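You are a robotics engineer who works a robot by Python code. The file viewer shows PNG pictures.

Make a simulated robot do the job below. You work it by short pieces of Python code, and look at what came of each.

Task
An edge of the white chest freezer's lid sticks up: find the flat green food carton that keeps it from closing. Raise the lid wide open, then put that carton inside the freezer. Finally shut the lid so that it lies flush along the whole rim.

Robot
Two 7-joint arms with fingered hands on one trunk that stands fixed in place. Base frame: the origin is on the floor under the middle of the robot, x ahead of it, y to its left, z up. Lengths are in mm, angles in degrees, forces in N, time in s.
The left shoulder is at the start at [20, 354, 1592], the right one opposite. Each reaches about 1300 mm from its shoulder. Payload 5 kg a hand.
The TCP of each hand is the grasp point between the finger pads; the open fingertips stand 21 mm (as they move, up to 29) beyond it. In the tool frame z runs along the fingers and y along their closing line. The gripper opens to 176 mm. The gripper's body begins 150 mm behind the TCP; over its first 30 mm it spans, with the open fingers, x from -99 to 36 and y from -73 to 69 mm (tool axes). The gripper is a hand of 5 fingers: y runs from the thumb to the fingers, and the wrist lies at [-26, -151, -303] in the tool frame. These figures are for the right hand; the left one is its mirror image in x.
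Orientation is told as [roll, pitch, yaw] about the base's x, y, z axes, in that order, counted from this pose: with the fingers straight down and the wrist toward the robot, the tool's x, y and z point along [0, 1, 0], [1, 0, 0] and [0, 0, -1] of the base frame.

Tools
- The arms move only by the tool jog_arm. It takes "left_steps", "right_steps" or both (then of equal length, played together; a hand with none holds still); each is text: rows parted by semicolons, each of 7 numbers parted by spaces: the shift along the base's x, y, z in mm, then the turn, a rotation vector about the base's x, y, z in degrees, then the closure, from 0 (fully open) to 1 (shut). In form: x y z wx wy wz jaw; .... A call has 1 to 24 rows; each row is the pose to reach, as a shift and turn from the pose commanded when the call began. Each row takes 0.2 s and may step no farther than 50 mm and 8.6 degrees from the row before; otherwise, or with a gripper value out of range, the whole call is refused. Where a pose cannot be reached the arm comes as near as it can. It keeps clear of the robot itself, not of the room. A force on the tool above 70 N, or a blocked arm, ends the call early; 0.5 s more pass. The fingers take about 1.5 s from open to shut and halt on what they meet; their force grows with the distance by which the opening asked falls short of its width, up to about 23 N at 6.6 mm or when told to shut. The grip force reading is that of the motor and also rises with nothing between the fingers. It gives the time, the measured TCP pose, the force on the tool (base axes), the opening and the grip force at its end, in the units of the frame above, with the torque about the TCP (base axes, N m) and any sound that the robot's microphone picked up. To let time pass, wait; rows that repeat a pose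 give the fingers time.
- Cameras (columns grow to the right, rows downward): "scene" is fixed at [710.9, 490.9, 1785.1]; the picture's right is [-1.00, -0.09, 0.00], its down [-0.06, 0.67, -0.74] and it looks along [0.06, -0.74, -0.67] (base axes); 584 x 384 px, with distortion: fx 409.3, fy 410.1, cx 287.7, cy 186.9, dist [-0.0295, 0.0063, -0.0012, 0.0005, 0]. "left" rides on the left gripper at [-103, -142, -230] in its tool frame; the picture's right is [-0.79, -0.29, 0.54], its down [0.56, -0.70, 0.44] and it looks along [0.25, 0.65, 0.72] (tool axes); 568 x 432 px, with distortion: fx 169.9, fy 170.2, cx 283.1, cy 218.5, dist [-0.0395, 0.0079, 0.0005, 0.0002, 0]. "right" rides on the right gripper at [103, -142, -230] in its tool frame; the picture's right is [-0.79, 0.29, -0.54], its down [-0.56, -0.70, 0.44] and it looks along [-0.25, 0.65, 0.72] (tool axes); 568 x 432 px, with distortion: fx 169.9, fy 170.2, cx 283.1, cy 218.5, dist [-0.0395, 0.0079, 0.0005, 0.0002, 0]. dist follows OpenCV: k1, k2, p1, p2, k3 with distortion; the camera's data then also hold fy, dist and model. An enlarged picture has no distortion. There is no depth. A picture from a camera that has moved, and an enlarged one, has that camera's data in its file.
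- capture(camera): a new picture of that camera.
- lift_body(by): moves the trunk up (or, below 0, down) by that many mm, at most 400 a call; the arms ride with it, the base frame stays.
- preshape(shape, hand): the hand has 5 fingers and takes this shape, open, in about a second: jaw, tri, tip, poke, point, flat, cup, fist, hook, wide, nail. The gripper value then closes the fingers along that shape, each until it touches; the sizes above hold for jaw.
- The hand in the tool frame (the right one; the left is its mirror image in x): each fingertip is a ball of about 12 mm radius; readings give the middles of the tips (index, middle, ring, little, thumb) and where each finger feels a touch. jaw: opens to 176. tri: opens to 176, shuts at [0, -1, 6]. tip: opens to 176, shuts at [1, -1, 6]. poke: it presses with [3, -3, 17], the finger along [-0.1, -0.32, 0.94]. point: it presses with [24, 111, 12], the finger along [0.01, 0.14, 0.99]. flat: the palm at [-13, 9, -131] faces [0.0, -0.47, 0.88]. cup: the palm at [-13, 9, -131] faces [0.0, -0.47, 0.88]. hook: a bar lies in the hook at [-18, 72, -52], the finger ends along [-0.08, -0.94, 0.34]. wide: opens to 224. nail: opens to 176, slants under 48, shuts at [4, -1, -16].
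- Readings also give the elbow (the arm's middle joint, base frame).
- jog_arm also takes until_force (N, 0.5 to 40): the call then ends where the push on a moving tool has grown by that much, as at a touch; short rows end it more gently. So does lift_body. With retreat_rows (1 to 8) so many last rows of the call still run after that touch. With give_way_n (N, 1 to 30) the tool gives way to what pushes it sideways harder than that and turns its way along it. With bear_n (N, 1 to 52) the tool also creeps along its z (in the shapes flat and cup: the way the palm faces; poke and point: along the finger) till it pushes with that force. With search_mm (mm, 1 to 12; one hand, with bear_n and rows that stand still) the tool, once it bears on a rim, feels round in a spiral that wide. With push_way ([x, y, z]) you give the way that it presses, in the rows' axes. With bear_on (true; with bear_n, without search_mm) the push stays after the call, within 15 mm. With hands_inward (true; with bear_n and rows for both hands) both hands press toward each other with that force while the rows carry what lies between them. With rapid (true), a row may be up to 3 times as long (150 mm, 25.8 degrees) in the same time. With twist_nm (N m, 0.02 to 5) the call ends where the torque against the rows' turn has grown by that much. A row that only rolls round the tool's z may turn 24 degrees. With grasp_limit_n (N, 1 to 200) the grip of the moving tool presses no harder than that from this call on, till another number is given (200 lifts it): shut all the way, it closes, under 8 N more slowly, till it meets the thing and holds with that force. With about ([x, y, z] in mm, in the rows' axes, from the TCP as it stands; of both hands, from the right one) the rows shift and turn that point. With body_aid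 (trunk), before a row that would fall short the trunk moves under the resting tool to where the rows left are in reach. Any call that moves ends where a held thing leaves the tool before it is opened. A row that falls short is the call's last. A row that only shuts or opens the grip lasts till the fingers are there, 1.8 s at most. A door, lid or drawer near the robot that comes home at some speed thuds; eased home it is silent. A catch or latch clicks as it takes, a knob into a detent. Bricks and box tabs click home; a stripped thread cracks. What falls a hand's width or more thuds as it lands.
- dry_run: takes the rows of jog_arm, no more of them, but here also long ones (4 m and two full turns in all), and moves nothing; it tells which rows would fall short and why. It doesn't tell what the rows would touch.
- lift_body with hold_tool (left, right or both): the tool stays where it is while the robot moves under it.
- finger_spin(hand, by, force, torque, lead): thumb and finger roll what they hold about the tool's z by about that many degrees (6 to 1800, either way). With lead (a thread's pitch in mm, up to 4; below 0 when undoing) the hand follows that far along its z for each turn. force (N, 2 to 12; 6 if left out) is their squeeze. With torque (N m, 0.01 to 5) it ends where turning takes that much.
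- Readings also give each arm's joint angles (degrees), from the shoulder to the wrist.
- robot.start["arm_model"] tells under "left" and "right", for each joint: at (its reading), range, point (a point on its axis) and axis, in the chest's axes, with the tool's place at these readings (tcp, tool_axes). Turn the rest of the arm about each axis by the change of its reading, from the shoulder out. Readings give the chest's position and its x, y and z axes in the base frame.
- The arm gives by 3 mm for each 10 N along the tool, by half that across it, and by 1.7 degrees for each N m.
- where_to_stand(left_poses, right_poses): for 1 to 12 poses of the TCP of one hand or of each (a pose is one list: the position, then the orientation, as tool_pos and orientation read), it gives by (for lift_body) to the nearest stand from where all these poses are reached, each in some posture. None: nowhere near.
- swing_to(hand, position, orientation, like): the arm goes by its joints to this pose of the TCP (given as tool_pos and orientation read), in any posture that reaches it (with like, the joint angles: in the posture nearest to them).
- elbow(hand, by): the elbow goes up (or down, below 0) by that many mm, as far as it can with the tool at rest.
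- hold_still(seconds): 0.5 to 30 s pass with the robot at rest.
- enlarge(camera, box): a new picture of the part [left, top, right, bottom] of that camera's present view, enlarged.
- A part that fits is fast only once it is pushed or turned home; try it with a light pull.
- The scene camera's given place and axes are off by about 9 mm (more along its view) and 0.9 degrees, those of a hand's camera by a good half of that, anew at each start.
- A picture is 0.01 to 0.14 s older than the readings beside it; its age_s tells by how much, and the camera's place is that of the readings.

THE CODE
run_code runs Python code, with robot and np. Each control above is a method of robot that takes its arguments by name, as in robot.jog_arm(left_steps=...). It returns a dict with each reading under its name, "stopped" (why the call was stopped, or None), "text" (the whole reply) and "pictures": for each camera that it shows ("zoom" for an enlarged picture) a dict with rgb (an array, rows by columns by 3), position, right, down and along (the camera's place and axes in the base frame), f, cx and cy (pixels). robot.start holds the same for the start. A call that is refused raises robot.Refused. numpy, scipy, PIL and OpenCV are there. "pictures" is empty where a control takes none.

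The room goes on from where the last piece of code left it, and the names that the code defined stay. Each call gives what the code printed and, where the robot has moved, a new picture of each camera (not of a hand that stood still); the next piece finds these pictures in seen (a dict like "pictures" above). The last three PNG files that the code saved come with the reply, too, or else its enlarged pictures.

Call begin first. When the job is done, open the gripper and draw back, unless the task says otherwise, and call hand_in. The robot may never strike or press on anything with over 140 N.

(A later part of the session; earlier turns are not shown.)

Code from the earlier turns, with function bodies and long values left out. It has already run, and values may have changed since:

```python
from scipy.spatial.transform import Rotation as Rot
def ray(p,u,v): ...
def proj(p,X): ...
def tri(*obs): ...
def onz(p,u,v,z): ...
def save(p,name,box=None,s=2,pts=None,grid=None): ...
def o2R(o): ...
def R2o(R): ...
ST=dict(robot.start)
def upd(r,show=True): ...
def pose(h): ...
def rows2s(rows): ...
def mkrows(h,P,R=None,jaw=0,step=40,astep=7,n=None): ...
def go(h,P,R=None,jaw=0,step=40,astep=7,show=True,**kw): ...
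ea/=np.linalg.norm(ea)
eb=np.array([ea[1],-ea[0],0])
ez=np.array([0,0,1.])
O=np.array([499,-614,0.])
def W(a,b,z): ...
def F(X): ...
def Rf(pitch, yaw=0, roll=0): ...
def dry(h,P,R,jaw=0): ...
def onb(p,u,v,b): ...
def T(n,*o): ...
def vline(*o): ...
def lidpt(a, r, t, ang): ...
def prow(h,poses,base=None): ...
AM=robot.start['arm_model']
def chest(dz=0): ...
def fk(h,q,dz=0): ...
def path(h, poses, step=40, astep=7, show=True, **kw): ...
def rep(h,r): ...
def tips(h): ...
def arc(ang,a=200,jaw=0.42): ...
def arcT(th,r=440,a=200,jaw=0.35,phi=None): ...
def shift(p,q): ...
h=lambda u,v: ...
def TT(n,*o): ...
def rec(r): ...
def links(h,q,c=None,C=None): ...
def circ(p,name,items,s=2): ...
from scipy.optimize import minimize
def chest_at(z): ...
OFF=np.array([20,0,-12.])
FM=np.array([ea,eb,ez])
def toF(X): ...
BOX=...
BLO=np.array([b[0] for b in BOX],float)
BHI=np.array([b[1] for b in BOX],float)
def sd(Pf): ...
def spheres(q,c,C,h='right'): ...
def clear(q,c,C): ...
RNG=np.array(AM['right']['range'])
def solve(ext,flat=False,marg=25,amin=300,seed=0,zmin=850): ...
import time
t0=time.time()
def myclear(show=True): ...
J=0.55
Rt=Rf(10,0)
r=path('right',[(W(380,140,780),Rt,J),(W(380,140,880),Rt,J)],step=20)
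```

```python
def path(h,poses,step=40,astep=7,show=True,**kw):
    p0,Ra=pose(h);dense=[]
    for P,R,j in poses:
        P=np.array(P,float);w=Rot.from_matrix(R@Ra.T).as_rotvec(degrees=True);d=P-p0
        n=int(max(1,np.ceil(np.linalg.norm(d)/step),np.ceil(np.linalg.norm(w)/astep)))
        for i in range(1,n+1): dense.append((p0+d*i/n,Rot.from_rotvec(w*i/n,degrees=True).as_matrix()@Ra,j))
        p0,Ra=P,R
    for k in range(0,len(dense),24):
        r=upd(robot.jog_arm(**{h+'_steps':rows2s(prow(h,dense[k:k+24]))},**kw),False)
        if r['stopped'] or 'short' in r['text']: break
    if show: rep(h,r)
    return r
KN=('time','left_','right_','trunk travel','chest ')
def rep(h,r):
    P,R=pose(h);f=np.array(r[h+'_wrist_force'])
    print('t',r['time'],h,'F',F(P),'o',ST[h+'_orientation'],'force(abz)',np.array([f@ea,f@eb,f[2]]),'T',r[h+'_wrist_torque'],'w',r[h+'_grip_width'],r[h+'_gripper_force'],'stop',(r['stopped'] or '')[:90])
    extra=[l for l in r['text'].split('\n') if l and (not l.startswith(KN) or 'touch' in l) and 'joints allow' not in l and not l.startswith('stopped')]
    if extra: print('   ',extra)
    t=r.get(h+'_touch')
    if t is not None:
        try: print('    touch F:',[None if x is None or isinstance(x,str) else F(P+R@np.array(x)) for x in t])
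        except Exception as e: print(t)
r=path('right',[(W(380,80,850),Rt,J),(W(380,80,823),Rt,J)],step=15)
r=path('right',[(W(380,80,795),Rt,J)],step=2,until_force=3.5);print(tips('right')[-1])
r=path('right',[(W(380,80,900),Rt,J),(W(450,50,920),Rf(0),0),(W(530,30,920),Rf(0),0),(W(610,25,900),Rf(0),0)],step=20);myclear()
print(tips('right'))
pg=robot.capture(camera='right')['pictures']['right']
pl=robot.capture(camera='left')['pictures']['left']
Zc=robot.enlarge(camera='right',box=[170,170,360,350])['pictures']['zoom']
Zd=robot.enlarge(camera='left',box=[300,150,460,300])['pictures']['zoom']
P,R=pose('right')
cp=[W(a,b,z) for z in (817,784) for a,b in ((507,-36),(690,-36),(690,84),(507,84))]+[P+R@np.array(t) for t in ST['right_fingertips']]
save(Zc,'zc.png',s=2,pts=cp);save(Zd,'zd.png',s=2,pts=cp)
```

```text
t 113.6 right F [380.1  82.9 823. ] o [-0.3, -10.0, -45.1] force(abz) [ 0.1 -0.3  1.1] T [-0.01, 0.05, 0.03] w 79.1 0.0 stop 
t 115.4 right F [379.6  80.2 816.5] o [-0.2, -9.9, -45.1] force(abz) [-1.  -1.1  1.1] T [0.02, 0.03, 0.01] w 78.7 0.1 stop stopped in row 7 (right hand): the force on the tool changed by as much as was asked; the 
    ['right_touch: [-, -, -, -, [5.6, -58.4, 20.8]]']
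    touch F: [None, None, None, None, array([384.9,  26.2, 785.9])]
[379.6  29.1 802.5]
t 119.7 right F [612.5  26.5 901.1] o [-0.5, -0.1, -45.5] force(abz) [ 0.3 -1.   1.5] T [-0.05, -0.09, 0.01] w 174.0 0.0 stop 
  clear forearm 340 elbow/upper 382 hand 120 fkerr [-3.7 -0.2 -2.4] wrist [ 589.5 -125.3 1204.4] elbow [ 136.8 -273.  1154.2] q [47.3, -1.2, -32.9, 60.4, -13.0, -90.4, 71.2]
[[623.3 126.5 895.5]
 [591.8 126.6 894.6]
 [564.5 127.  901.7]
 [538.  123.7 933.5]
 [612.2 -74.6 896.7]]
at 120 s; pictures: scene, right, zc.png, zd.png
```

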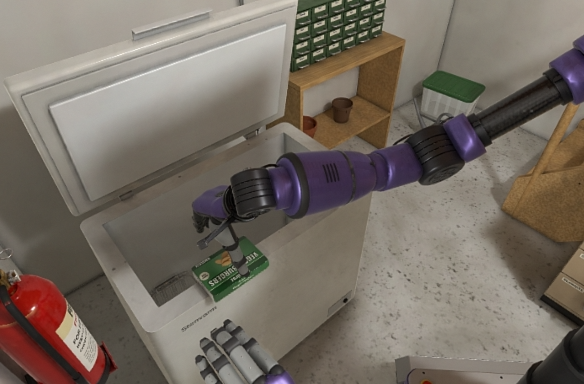

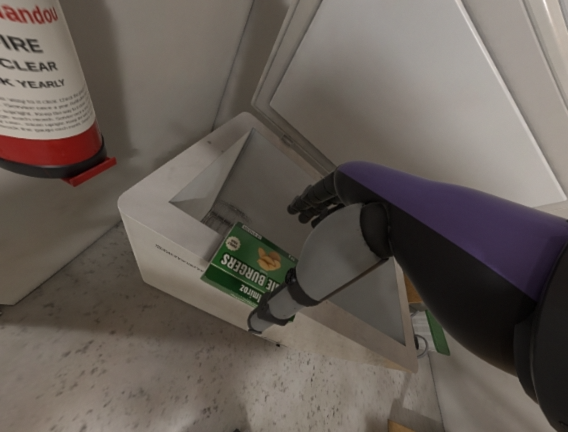

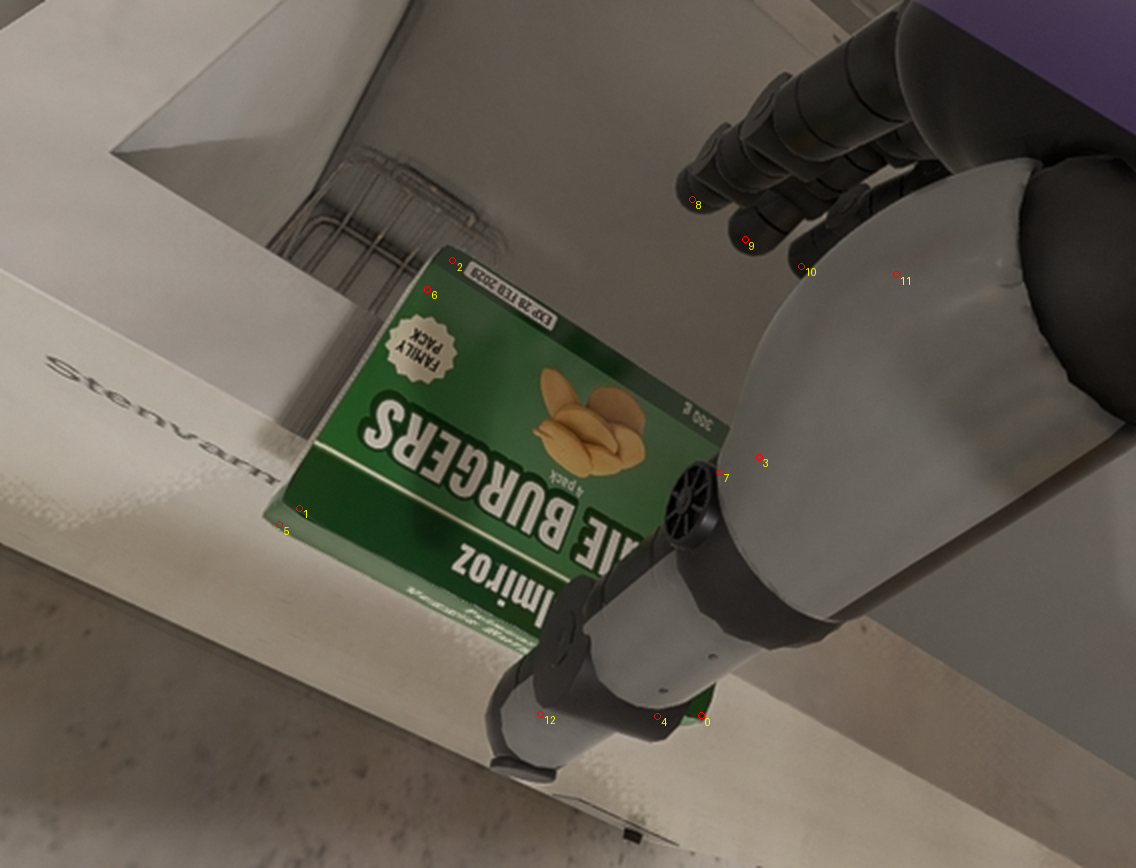

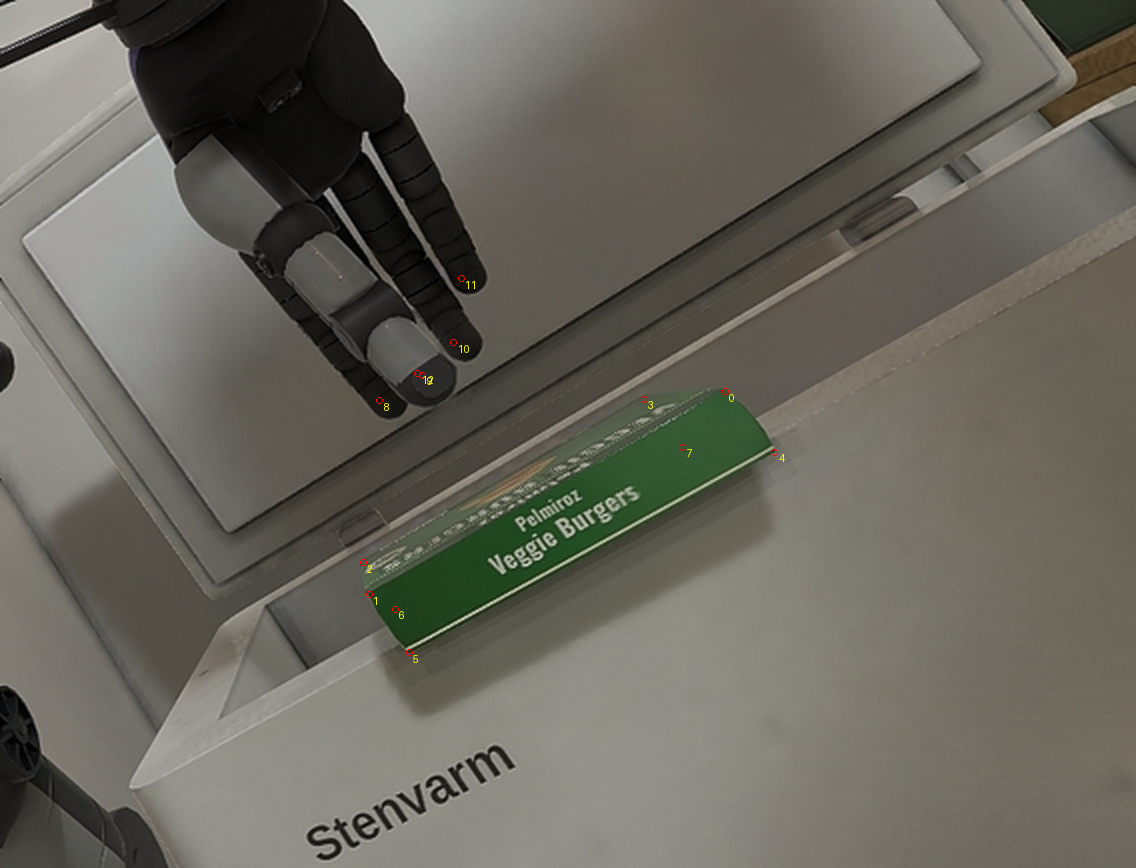

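```python
r=path('right',[(W(612,23,850),Rf(0),0.05)],step=15)
r=path('right',[(W(612,23,810),Rf(0),0.05)],step=5,until_force=5);myclear()
if not r['stopped']:
    r=upd(robot.jog_arm(right_steps='0 0 0 0 0 0 0.2; 0 0 0 0 0 0 1; 0 0 0 0 0 0 1',grasp_limit_n=15),False);rep('right',r)
    print(tips('right'))
```

```text
t 121.0 right F [609.2  22.7 848.6] o [0.5, -0.1, -45.6] force(abz) [ 0.6 -0.5  0.5] T [-0.01, 0.02, 0.01] w 165.4 0.0 stop 
t 123.1 right F [612.2  22.1 811. ] o [-0.1, 0.0, -45.2] force(abz) [-0.2 -0.6  0.6] T [-0.05, -0.03, 0.02] w 165.1 0.1 stop 
  clear forearm 285 elbow/upper 378 hand 33 fkerr [-9.1  0.1 -4.3] wrist [ 588.8 -125.1 1116.1] elbow [ 131.8 -263.7 1153.4] q [47.3, 0.3, -41.1, 51.9, -7.7, -81.6, 78.9]
t 125.5 right F [612.5  22.8 810.1] o [0.0, 0.3, -45.1] force(abz) [-0.4  0.2  0.2] T [0.04, 0.06, -0.02] w 120.4 14.6 stop 
    ['right_touch: [[11.1, 65.1, 7.0], [-19.1, 63.3, 6.6], [-47.7, 63.7, 0.1], -, [-0.4, -58.7, 4.8]]']
    touch F: [array([623.8,  87.9, 802.8]), array([593.6,  86.2, 803.2]), array([565. ,  86.7, 809.7]), None, array([611.9, -35.9, 805.6])]
[[623.1  97.9 802.7]
 [593.8  97.2 802.4]
 [564.9  97.4 809.9]
 [537.5  96.9 830.9]
 [612.6 -47.  804.7]]
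at 126 s; pictures: scene, right
```

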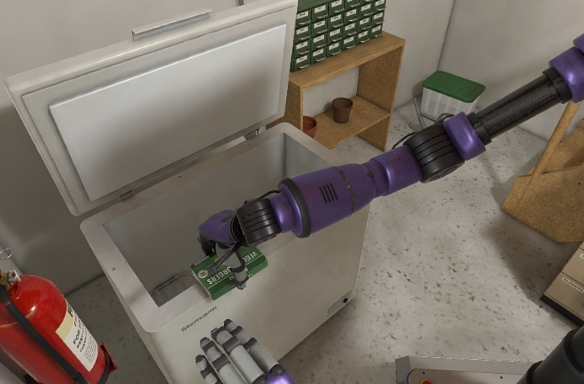

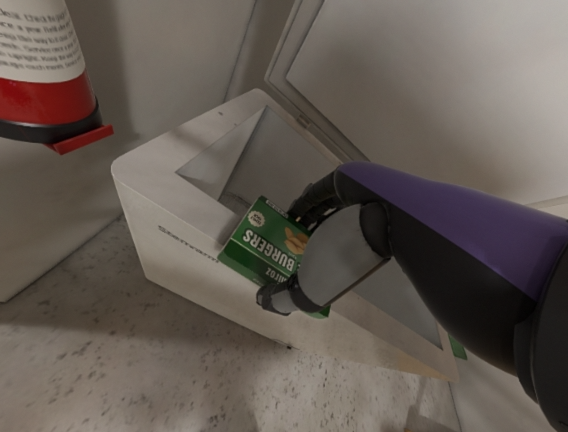

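```python
r=path('right',[(W(612,23,850),Rf(0),1)],step=8)
r=upd(robot.hold_still(seconds=1.0),False);rep('right',r)
for a0 in (400,500):
    ps=[(W(a0,15,850),Rf(0,90),1),(W(a0,15,810),Rf(0,90),1),(W(a0,15,920),Rf(0,90),0),(W(a0,-60,960),Rf(10,30),0),(W(a0,-200,900),Rf(40,0),0.5),(W(a0,-150,815),Rf(78),0.5),(W(a0,-52,803),Rf(78),0.5),(W(a0,-52,900),Rf(78),1),(W(a0,150,1100),Rf(10),1)]
    r=robot.dry_run(right_steps=rows2s(prow('right',ps)));print(r['text'])
print([k for k in r])
```

```text
t 127.1 right F [612.9  23.3 850. ] o [0.4, -0.2, -45.3] force(abz) [ 0.4  0.1 -3.1] T [0.02, 0.04, 0.02] w 120.2 14.8 stop 
    ['right_touch: [[11.3, 66.0, 7.3], [-19.3, 64.6, 7.2], [-47.8, 63.0, -0.1], -, [-0.1, -58.8, 4.4]]']
    touch F: [array([624.3,  89.3, 843. ]), array([593.7,  87.9, 842.9]), array([565.1,  86.3, 850. ]), None, array([612.8, -35.5, 845.4])]
t 128.1 right F [612.7  23.2 850.3] o [0.4, -0.2, -45.3] force(abz) [-0.1 -0.5 -3.3] T [0.03, -0.04, 0.04] w 120.8 15.6 stop 
    ['right_touch: [[11.4, 65.2, 7.4], [-19.4, 63.7, 7.6], [-47.6, 62.4, -0.5], -, [-0.8, -59.1, 6.1]]']
    touch F: [array([624.2,  88.4, 843.2]), array([593.4,  86.9, 842.8]), array([565.1,  85.6, 850.7]), None, array([611.9, -35.9, 844. ])]
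every row is in reach
right fingertips at the last pose, as now bent (base frame): [[949.0, -486.0, 1105.0], [927.0, -505.0, 1105.0], [905.0, -524.0, 1112.0], [883.0, -540.0, 1133.0], [841.0, -391.0, 1081.0]]
right hand would fall short: row 6, 7 (row 6: the arm is stretched; short by 6.0 mm and 2.0 degrees; another posture of the arm reaches the last pose; with body_aid the robot looks for a place from which the rows are in reach)
right fingertips at the last pose, as now bent (base frame): [[1020.0, -415.0, 1105.0], [998.0, -435.0, 1105.0], [976.0, -454.0, 1112.0], [954.0, -470.0, 1133.0], [912.0, -321.0, 1081.0]]
['stopped', 'text', 'right hand would fall short', 'right fingertips at the last pose, as now bent (base frame)', 'pictures']
at 128 s; pictures: scene, right
```

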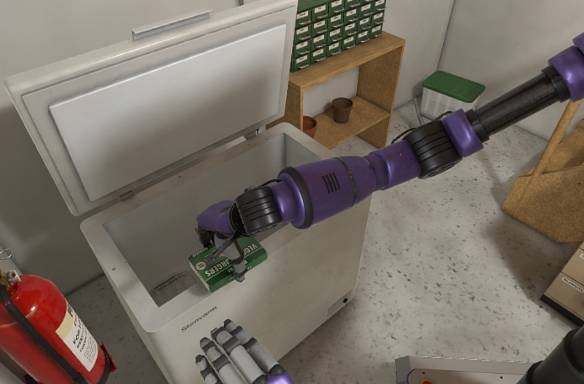

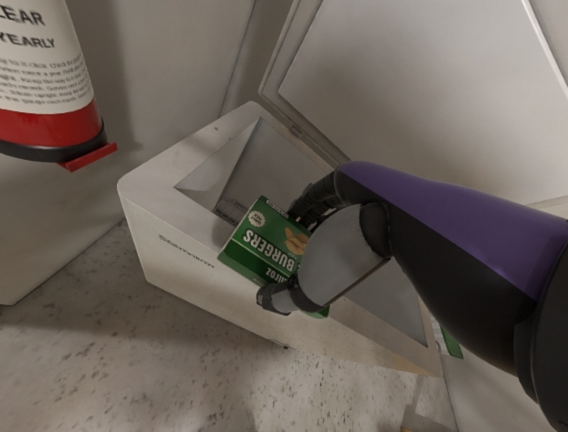

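```python
r=path('right',[(W(400,15,850),Rf(0,90),1)],step=20,astep=5);myclear()
r=path('right',[(W(400,15,822),Rf(0,90),1)],step=8);myclear()
Ze=robot.enlarge(camera='scene',box=[220,160,360,290])['pictures']['zoom']
Zf=robot.enlarge(camera='right',box=[190,170,380,360])['pictures']['zoom']
Zg=robot.enlarge(camera='left',box=[370,130,500,250])['pictures']['zoom']
P,R=pose('right')
cp=[P+R@np.array([x,y,z]) for z in (-10,23.5) for x,y in ((-102,-59),(82,-59),(82,62),(-102,62))]+[W(a,b,786.5) for a in (300,400,500) for b in (0,54)]
save(Ze,'ze.png',s=2,pts=cp);save(Zf,'zf.png',s=2,pts=cp);save(Zg,'zg.png',s=2,pts=cp)
```

```text
t 132.2 right F [399.   15.3 848.2] o [-0.5, -0.2, 45.0] force(abz) [ 0.1 -0.  -3.6] T [0.05, 0.02, 0.02] w 120.9 15.1 stop 
    ['right_touch: [[11.1, 65.0, 7.0], [-19.7, 63.5, 6.7], [-47.2, 62.9, -0.4], -, [0.7, -58.9, 5.9]]']
    touch F: [array([464. ,   3.9, 841.3]), array([462.7,  34.7, 841.9]), array([462.2,  62.1, 849.2]), None, array([340.2,  15. , 842.1])]
  clear forearm 287 elbow/upper 376 hand 66 fkerr [-6.8 -1.2 -1.7] wrist [ 249.7   40.9 1150.7] elbow [-201.1 -119.5 1178.8] q [36.9, 42.6, -45.4, 88.0, 64.0, -54.0, -18.6]
t 133.4 right F [401.5  14.8 822.5] o [0.2, 0.3, 44.4] force(abz) [-0.7 -0.3 -3.8] T [-0.01, 0.0, -0.05] w 120.9 15.3 stop 
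    ['right_touch: [[11.1, 65.2, 7.1], [-18.4, 64.5, 7.3], [-47.3, 62.9, 0.1], -, [0.3, -59.5, 6.2]]']
    touch F: [array([466.7,   4. , 815.1]), array([465.9,  33.5, 814.8]), array([464.2,  62.4, 821.9]), None, array([342. ,  14.2, 816.6])]
  clear forearm 266 elbow/upper 366 hand 39 fkerr [-7.6 -0.8 -1.5] wrist [ 254.9   43.2 1125.9] elbow [-195.  -124.1 1170.6] q [36.4, 41.1, -45.8, 85.1, 63.9, -52.9, -19.7]
at 133 s; pictures: scene, right, ze.png, zf.png, zg.png
```

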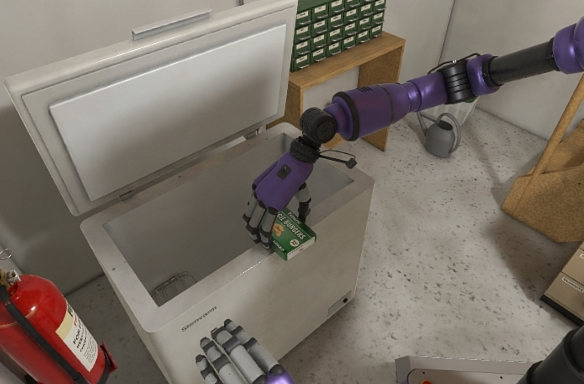

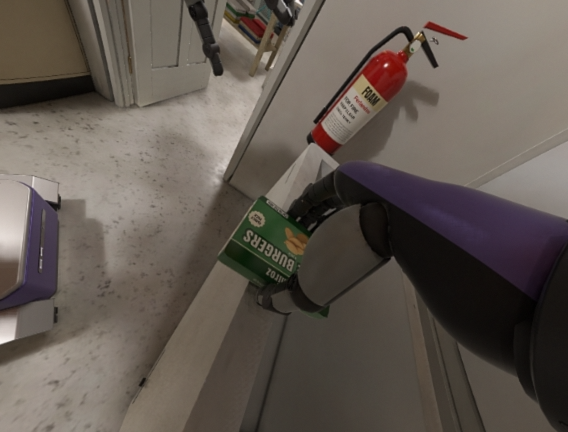

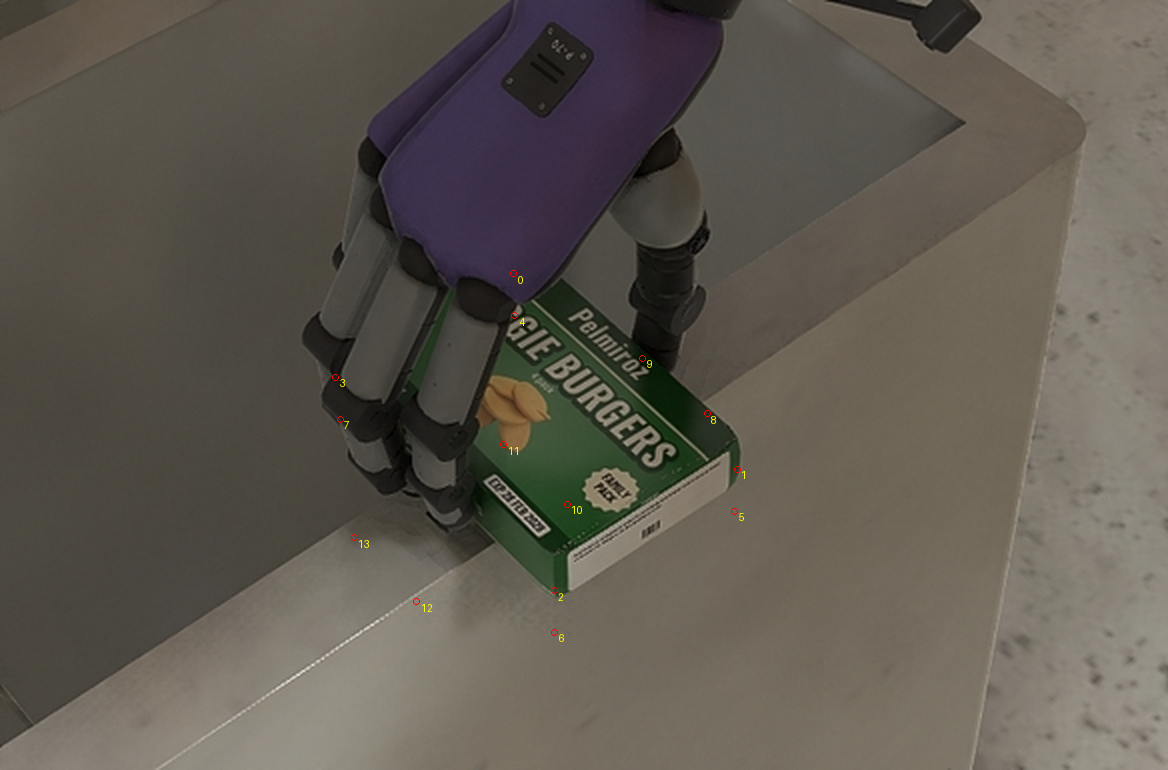

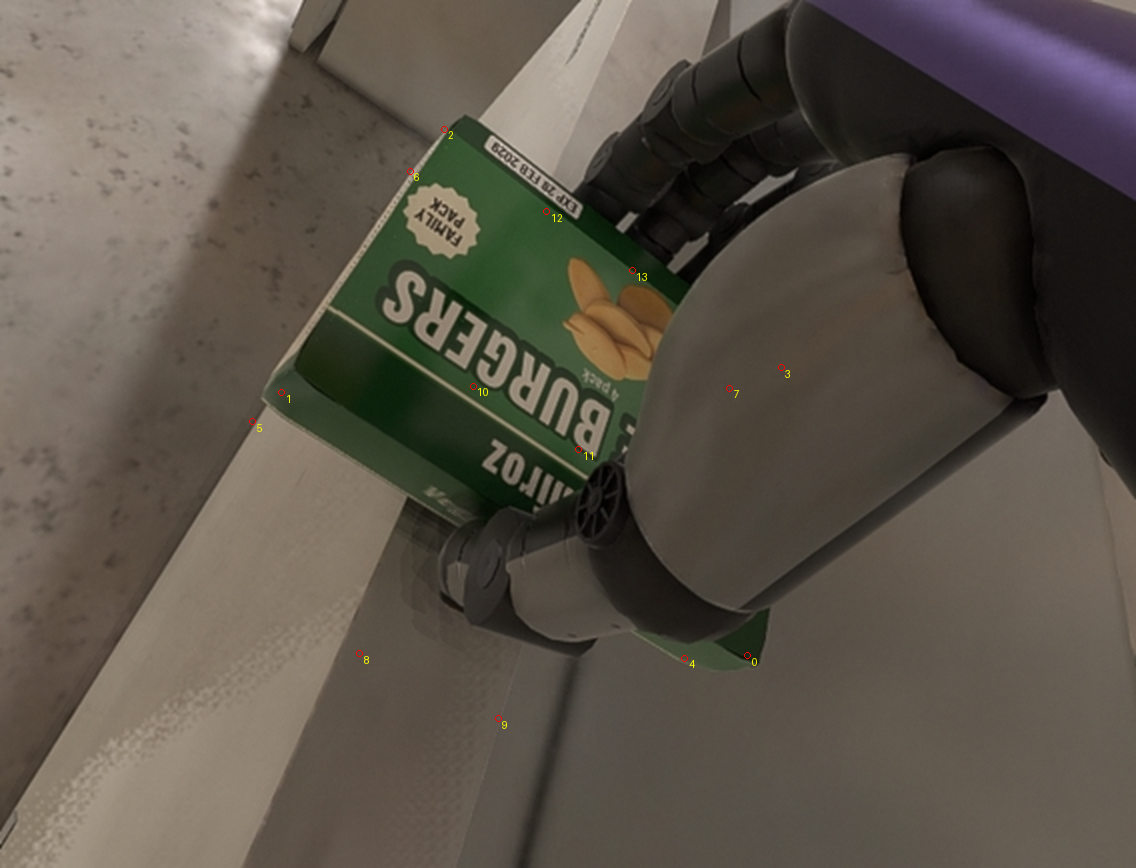

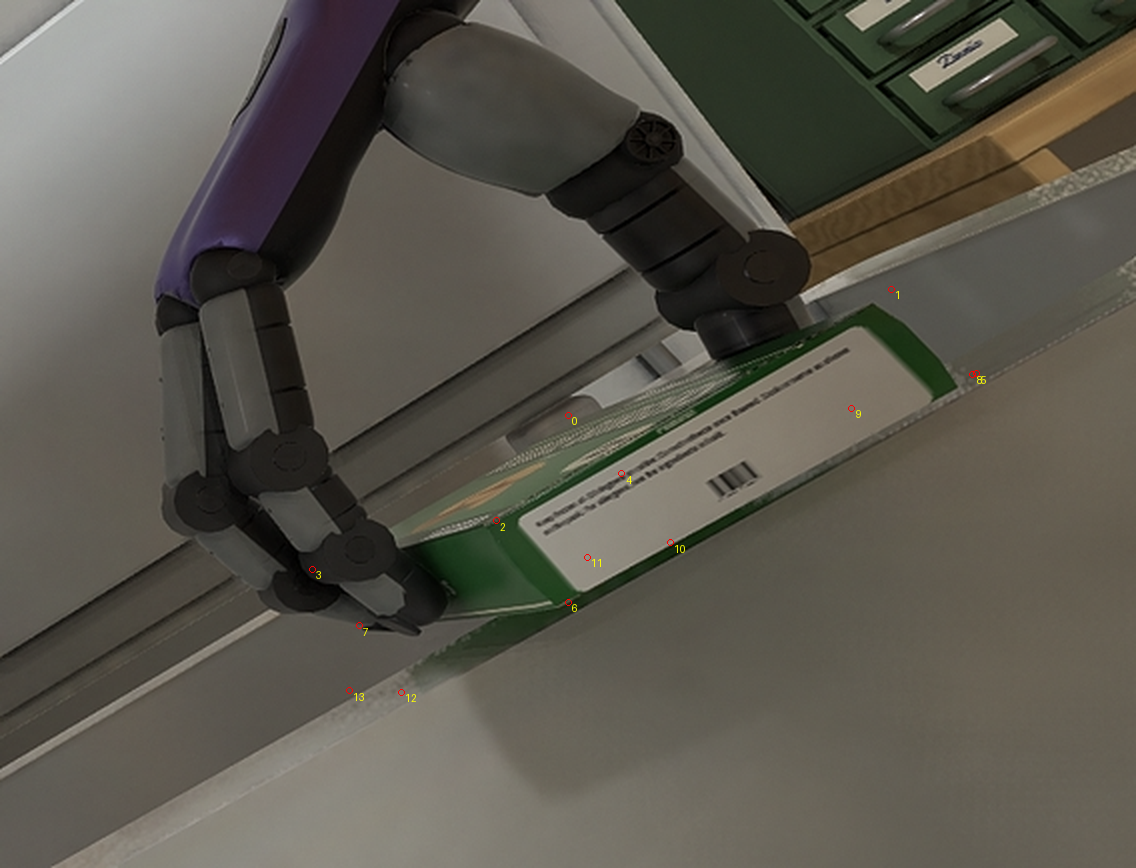

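```python
r=path('right',[(W(400,11,818),Rf(0,90),1)],step=4)
r=path('right',[(W(400,11,804),Rf(0,90),1)],step=1.5,until_force=3.5)
r=upd(robot.hold_still(seconds=0.8),False);rep('right',r)
```

```text
t 134.0 right F [400.   11.3 817.8] o [-0.2, 0.0, 44.4] force(abz) [-1.6 -0.3 -4.2] T [0.02, -0.04, -0.02] w 120.9 15.1 stop 
    ['right_touch: [[11.1, 64.9, 6.9], [-19.5, 64.8, 7.1], [-48.4, 63.1, -0.4], -, [0.1, -59.1, 6.9]]']
    touch F: [array([465. ,   0.6, 810.9]), array([464.7,  31.1, 810.8]), array([462.9,  60. , 818.4]), None, array([340.9,  11. , 810.9])]
t 136.2 right F [399.2   9.6 811.4] o [0.2, -0.1, 45.1] force(abz) [-0.7 -0.1 -1.5] T [-0.05, 0.05, 0.01] w 120.9 14.7 stop stopped in row 9 (right hand): the force on the tool changed by as much as was asked; the 
    ['right_touch: [[11.3, 64.3, 7.2], [-18.7, 63.6, 6.5], [-47.9, 62.5, 0.3], -, [-0.5, -59.1, 5.9]]']
    touch F: [array([463.4,  -2.3, 804.4]), array([463. ,  27.8, 804.9]), array([462.1,  57. , 811. ]), None, array([340.1,  10.5, 805.4])]
t 137.0 right F [399.3   9.6 811.4] o [0.3, -0.1, 44.9] force(abz) [-0.1  0.4 -1.9] T [-0.06, 0.11, -0.01] w 120.9 15.1 stop 
    ['right_touch: [[11.2, 64.8, 7.1], [-18.2, 64.1, 7.4], [-48.0, 63.0, -0.2], -, [-0.1, -59.1, 5.9]]']
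    touch F: [array([464.1,  -1.9, 804.5]), array([463.5,  27.5, 804. ]), array([462.5,  57.4, 811.5]), None, array([340.2,   9.9, 805.4])]
at 137 s; pictures: scene, right
```

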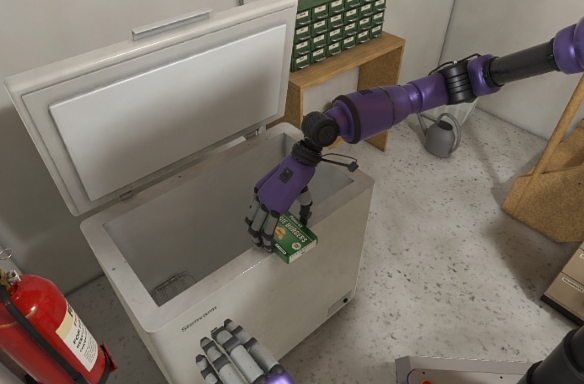

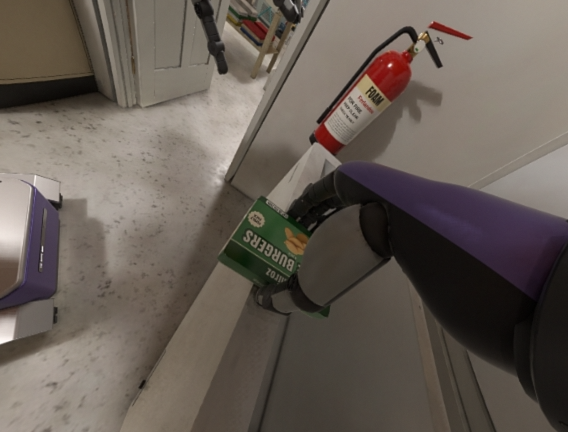

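```python
r=upd(robot.jog_arm(right_steps='0 0 -1.2 0 0 0 1; 0 0 -1.2 0 0 0 1'),False);rep('right',r)
r=upd(robot.jog_arm(right_steps='0 0 0 0 0 0 0.3; 0 0 0 0 0 0 0.26; 0 0 0 0 0 0 0.22; 0 0 0 0 0 0 0.15; 0 0 0 0 0 0 0.1'),False);rep('right',r)
P,R=pose('right')
r=path('right',[(P+30*ez,R,0.1)],step=8)
r=path('right',[(W(400,10,930),R,0.1)],step=25)
Zh=robot.enlarge(camera='right',box=[190,190,380,380])['pictures']['zoom']
Zi=robot.enlarge(camera='left',box=[370,130,500,250])['pictures']['zoom']
save(Zh,'zh.png',s=2);save(Zi,'zi.png',s=2)
```

```text
t 137.6 right F [399.8  10.7 810.2] o [0.3, -0.1, 44.9] force(abz) [ 0.4 -0.  -1.7] T [-0.09, 0.08, 0.0] w 118.4 15.2 stop 
    ['right_touch: [[9.7, 64.3, 7.4], [-18.7, 63.6, 7.4], [-47.3, 63.1, 0.1], -, [0.0, -59.5, 5.2]]']
    touch F: [array([464.1,   0.7, 803. ]), array([463.5,  29.1, 802.8]), array([463.1,  57.7, 810. ]), None, array([340.3,  10.9, 804.9])]
t 139.9 right F [400.1  10.8 810. ] o [0.2, -0.2, 45.0] force(abz) [0.4 0.4 0.3] T [0.02, 0.0, 0.0] w 158.9 0.0 stop 
t 141.1 right F [400.6  11.2 840.6] o [0.2, -0.3, 45.0] force(abz) [ 0.1 -0.   0.4] T [-0.02, -0.01, 0.01] w 158.9 0.0 stop 
t 142.4 right F [398.3   8.8 929.3] o [0.3, -0.2, 44.8] force(abz) [ 0.1  0.7 -0.2] T [0.0, 0.03, 0.02] w 159.0 0.0 stop
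at 142 s; pictures: scene, right, zh.png, zi.png
```

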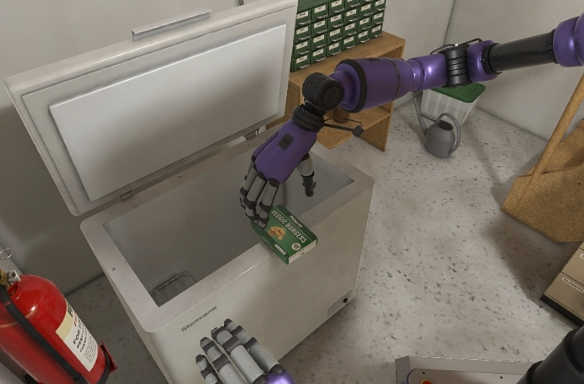

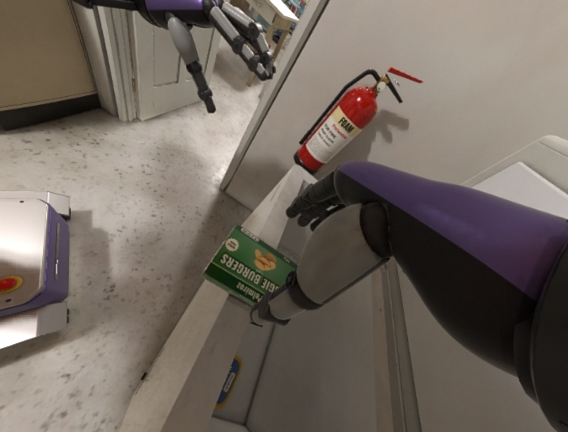

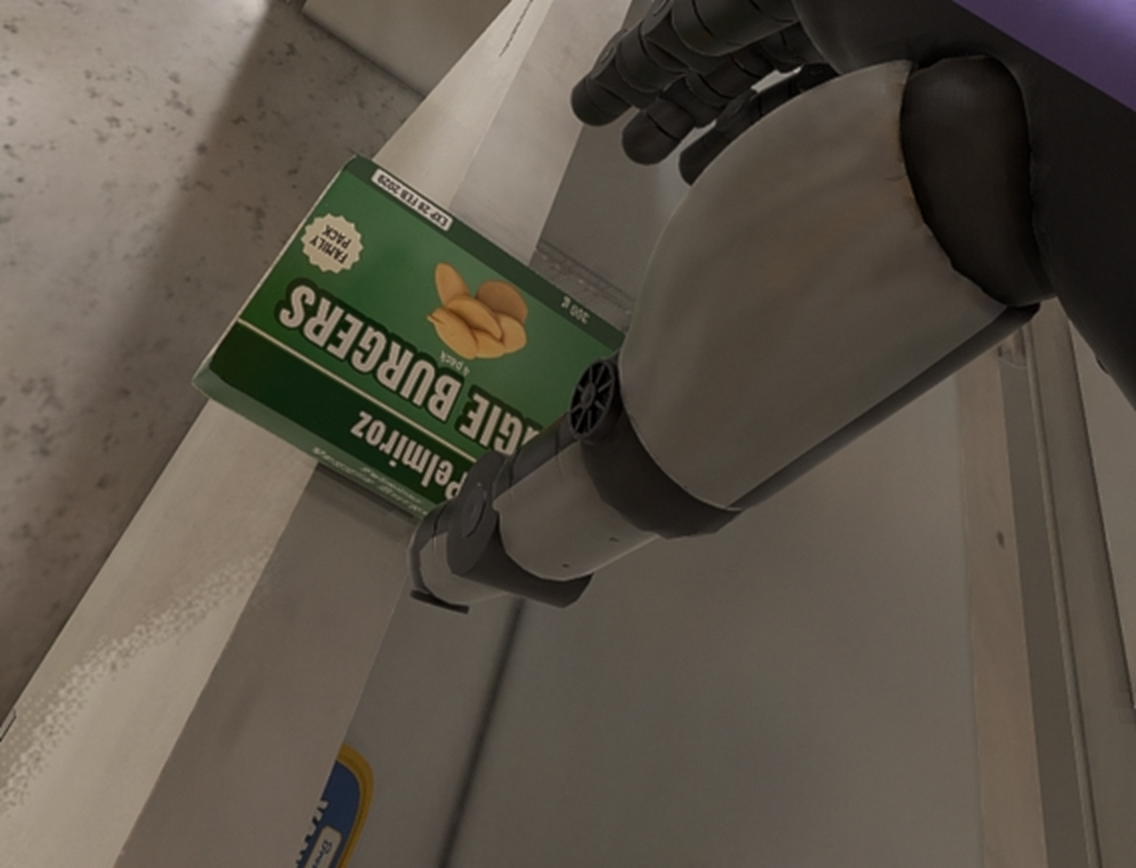

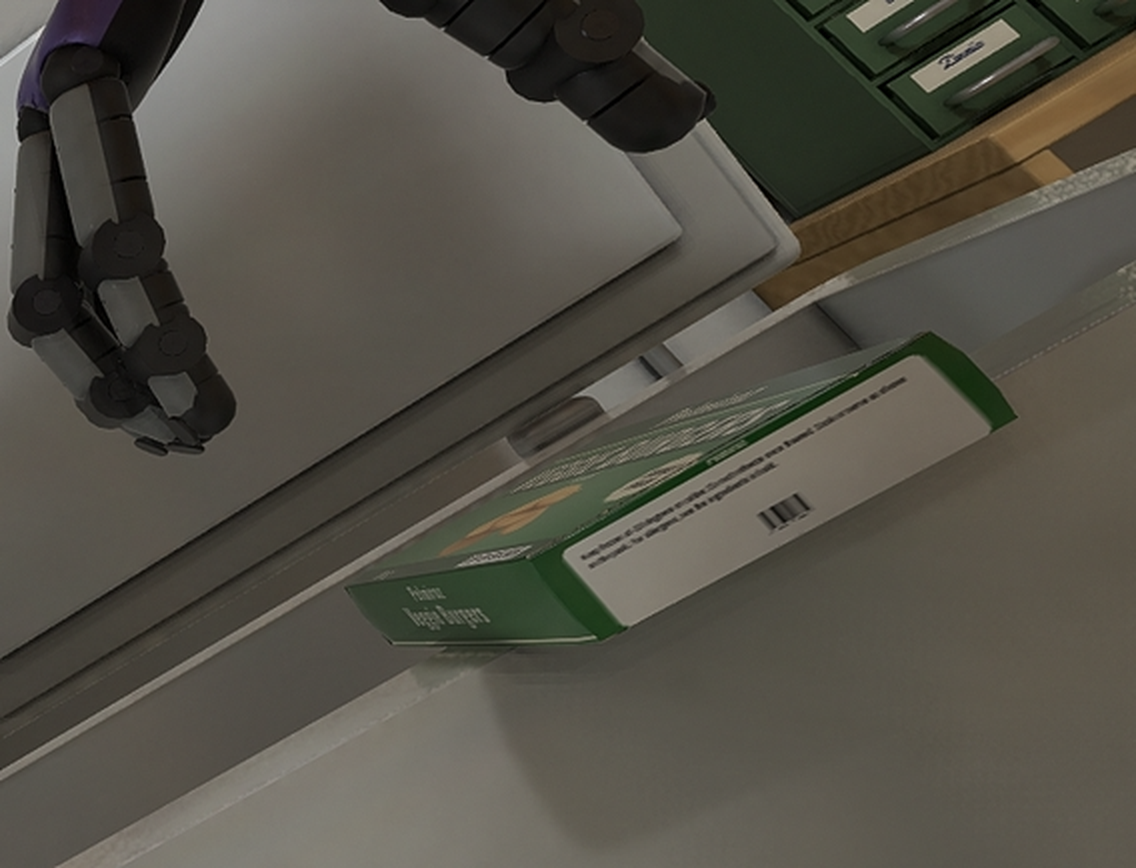

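```python
r=path('right',[(W(410,-60,960),Rf(10,30),0.5),(W(410,-210,900),Rf(40,0),0.5)]);myclear()
r=path('right',[(W(410,-150,822),Rf(78),0.5)],step=25,astep=5);myclear()
r=path('right',[(W(410,-105,806),Rf(78),0.5)],step=15);myclear()
print(tips('right'))
Zj=robot.enlarge(camera='right',box=[170,170,360,350])['pictures']['zoom']
P,R=pose('right')
cp=[W(a,b,z) for z in (820,787) for a,b in ((341,-66),(463,-66),(463,118),(341,118))]+[P+R@np.array(t) for t in ST['right_fingertips']]
Zk=robot.enlarge(camera='left',box=[370,130,540,280])['pictures']['zoom']
save(Zj,'zj.png',s=2,pts=cp);save(Zk,'zk.png',s=2,pts=cp)
```

```text
t 146.0 right F [ 409.9 -209.3  900.5] o [-0.2, -40.5, -45.8] force(abz) [ 1.8 -0.2 -1.7] T [-0.11, -0.03, -0.08] w 87.3 0.0 stop 
  clear forearm 373 elbow/upper 376 hand 223 fkerr [-7.7 -0.8  1.5] wrist [ 391.4 -517.4 1027.1] elbow [ -61.1 -396.3  997.8] q [16.3, 6.3, -61.4, 97.6, -63.6, -110.2, 84.6]
t 148.0 right F [ 411.2 -150.9  820.9] o [-0.6, -78.5, -44.2] force(abz) [ 0.2 -0.6  0.3] T [0.13, 0.24, -0.15] w 87.3 0.1 stop 
  clear forearm 366 elbow/upper 405 hand 161 fkerr [-7.9  0.  -0.3] wrist [ 388.9 -471.   730.9] elbow [   0.8 -426.2 1004.5] q [19.6, -1.1, -67.2, 49.0, -88.1, -111.4, 115.3]
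t 149.3 right F [ 407.8 -104.7  807.6] o [-1.3, -76.8, -44.3] force(abz) [-0.1 -0.3  0.3] T [0.04, 0.04, -0.05] w 87.3 0.1 stop 
  clear forearm 338 elbow/upper 395 hand 113 fkerr [-7.5 -0.2  1.1] wrist [ 388.8 -427.8  725.2] elbow [   4.6 -412.  1011.3] q [21.0, -0.3, -65.0, 46.4, -85.7, -108.3, 118.2]
[[ 418.6  -84.7  860.8]
 [ 388.8  -85.2  862.1]
 [ 360.2  -92.4  863.3]
 [ 334.5 -111.3  872.2]
 [ 407.3 -113.3  750.5]]
at 149 s; pictures: scene, right, zj.png, zk.png
```

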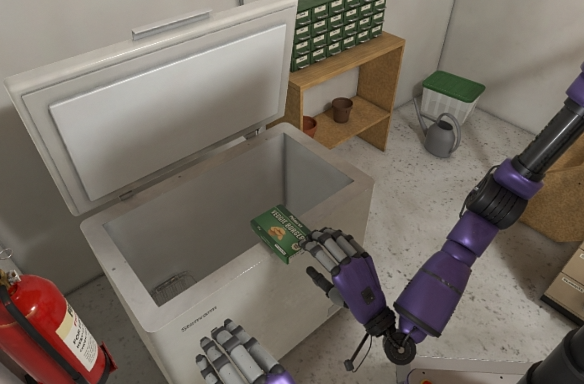

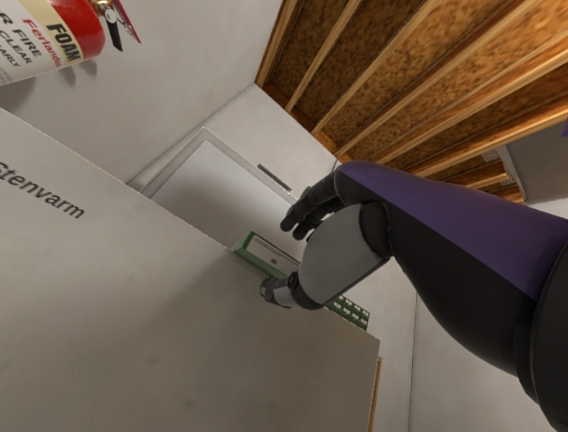

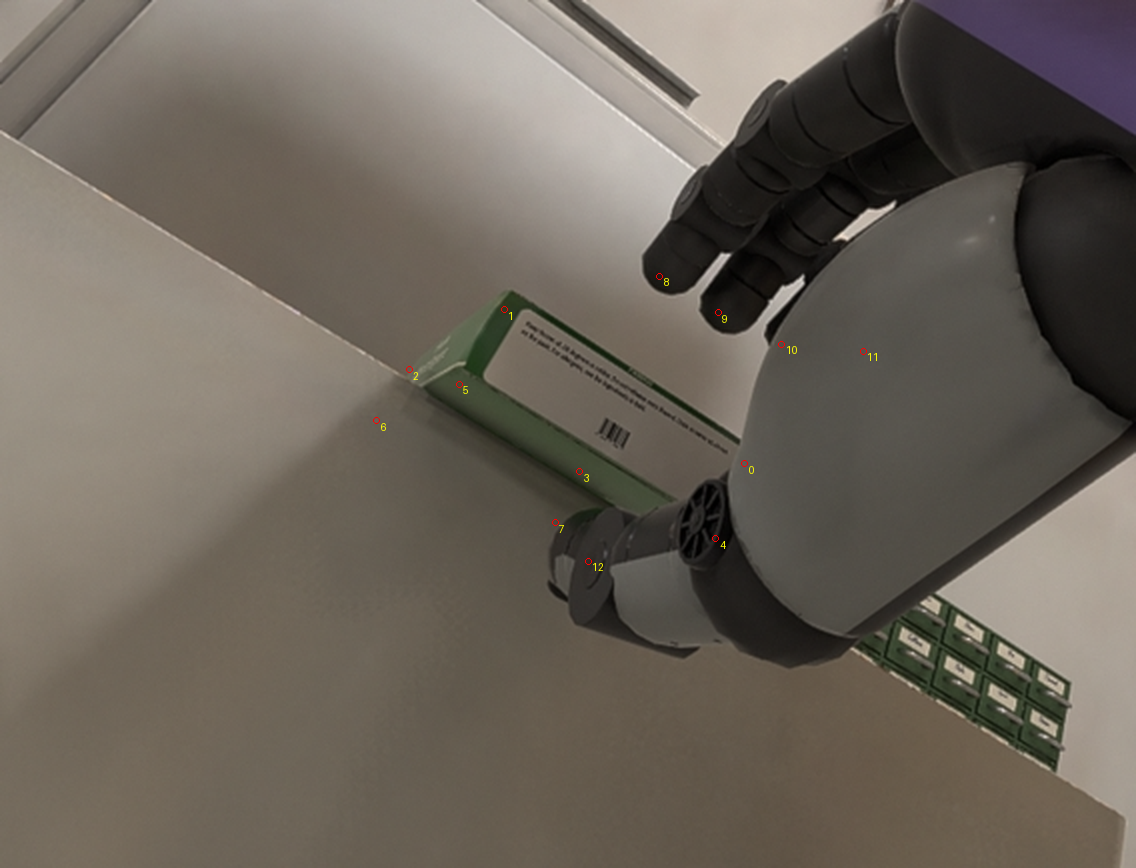

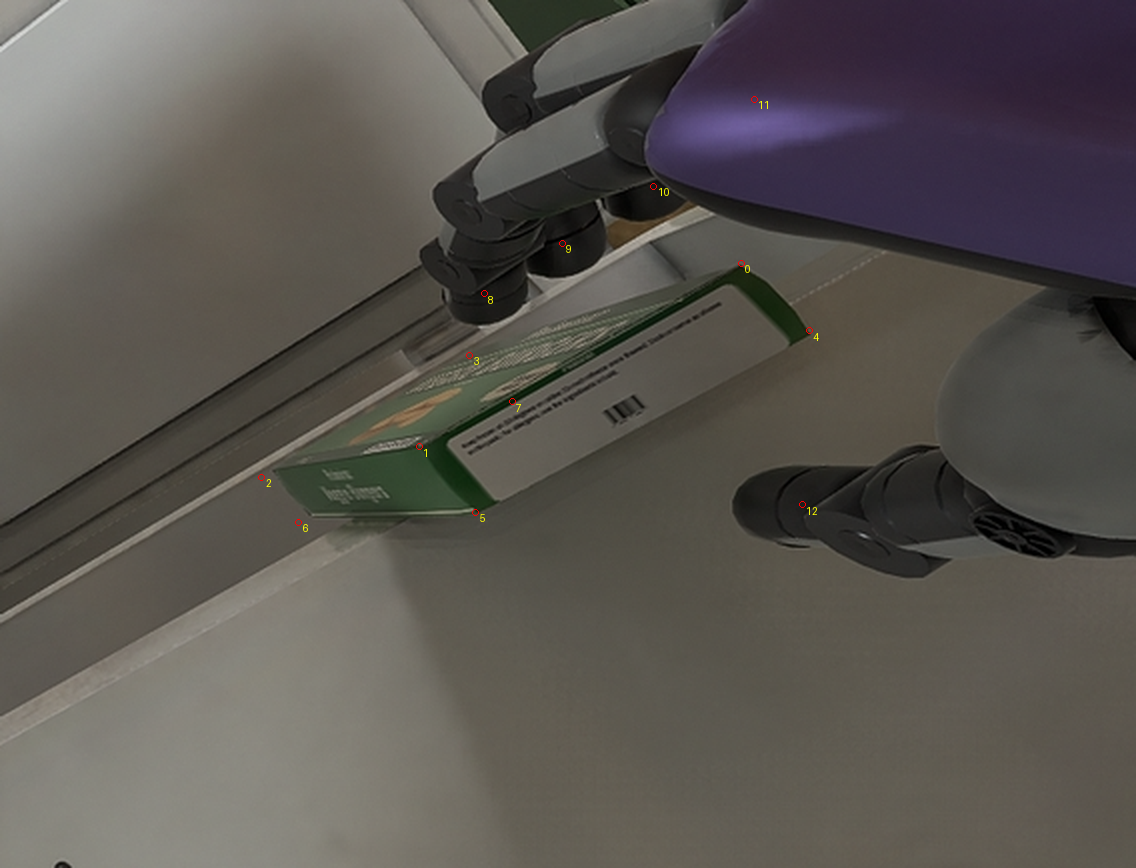

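```python
r=path('right',[(W(410,-48,804.5),Rf(79),0.55)],step=6,until_force=5)
print(tips('right'))
if not r['stopped']:
    r=upd(robot.jog_arm(right_steps='0 0 0 0 0 0 0.7; 0 0 0 0 0 0 0.76'),False);rep('right',r);print(tips('right'))
    r=upd(robot.jog_arm(right_steps='0 0 0 0 0 0 1; 0 0 0 0 0 0 1',grasp_limit_n=22),False);rep('right',r)
    print(tips('right'))
Zk=robot.enlarge(camera='left',box=[390,150,500,250])['pictures']['zoom']
save(Zk,'zk.png',s=2,pts=cp[:8])
```

```text
t 152.1 right F [412.  -48.8 803.3] o [0.3, -79.1, -45.4] force(abz) [-0.6 -1.2  0.8] T [0.03, 0.01, 0.0] w 78.9 0.1 stop 
[[422.  -31.8 853.4]
 [392.8 -32.4 853.3]
 [364.6 -38.1 855.6]
 [337.8 -58.9 862.2]
 [411.9 -53.6 749.9]]
t 153.8 right F [412.4 -48.4 803.3] o [0.4, -79.1, -45.4] force(abz) [ 0.1 -0.4  0. ] T [-0.01, 0.02, 0.01] w 42.4 0.0 stop 
[[423.2 -35.7 834.5]
 [393.  -35.  834.7]
 [365.  -41.1 837.5]
 [338.5 -61.  844.7]
 [412.7 -50.  766.3]]
t 154.9 right F [412.3 -48.4 803.8] o [-1.3, -79.5, -43.8] force(abz) [-0.3 -0.1  2.1] T [-0.27, 0.01, -0.02] w 32.7 21.5 stop 
    ['right_touch: [[9.9, 18.7, 8.5], [-18.5, 19.5, 8.6], [-47.7, 17.2, 2.9], -, [0.4, -18.2, 3.2]]']
    touch F: [array([422.3, -36.6, 820.6]), array([394. , -36.3, 821.5]), array([364.7, -42.2, 820.4]), None, array([412.7, -48.5, 785.3])]
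[[422.9 -37.  830.8]
 [393.5 -35.9 831.2]
 [364.3 -42.5 830.8]
 [338.  -63.6 834.9]
 [411.9 -49.2 774.8]]
at 155 s; pictures: scene, right, zk.png
```

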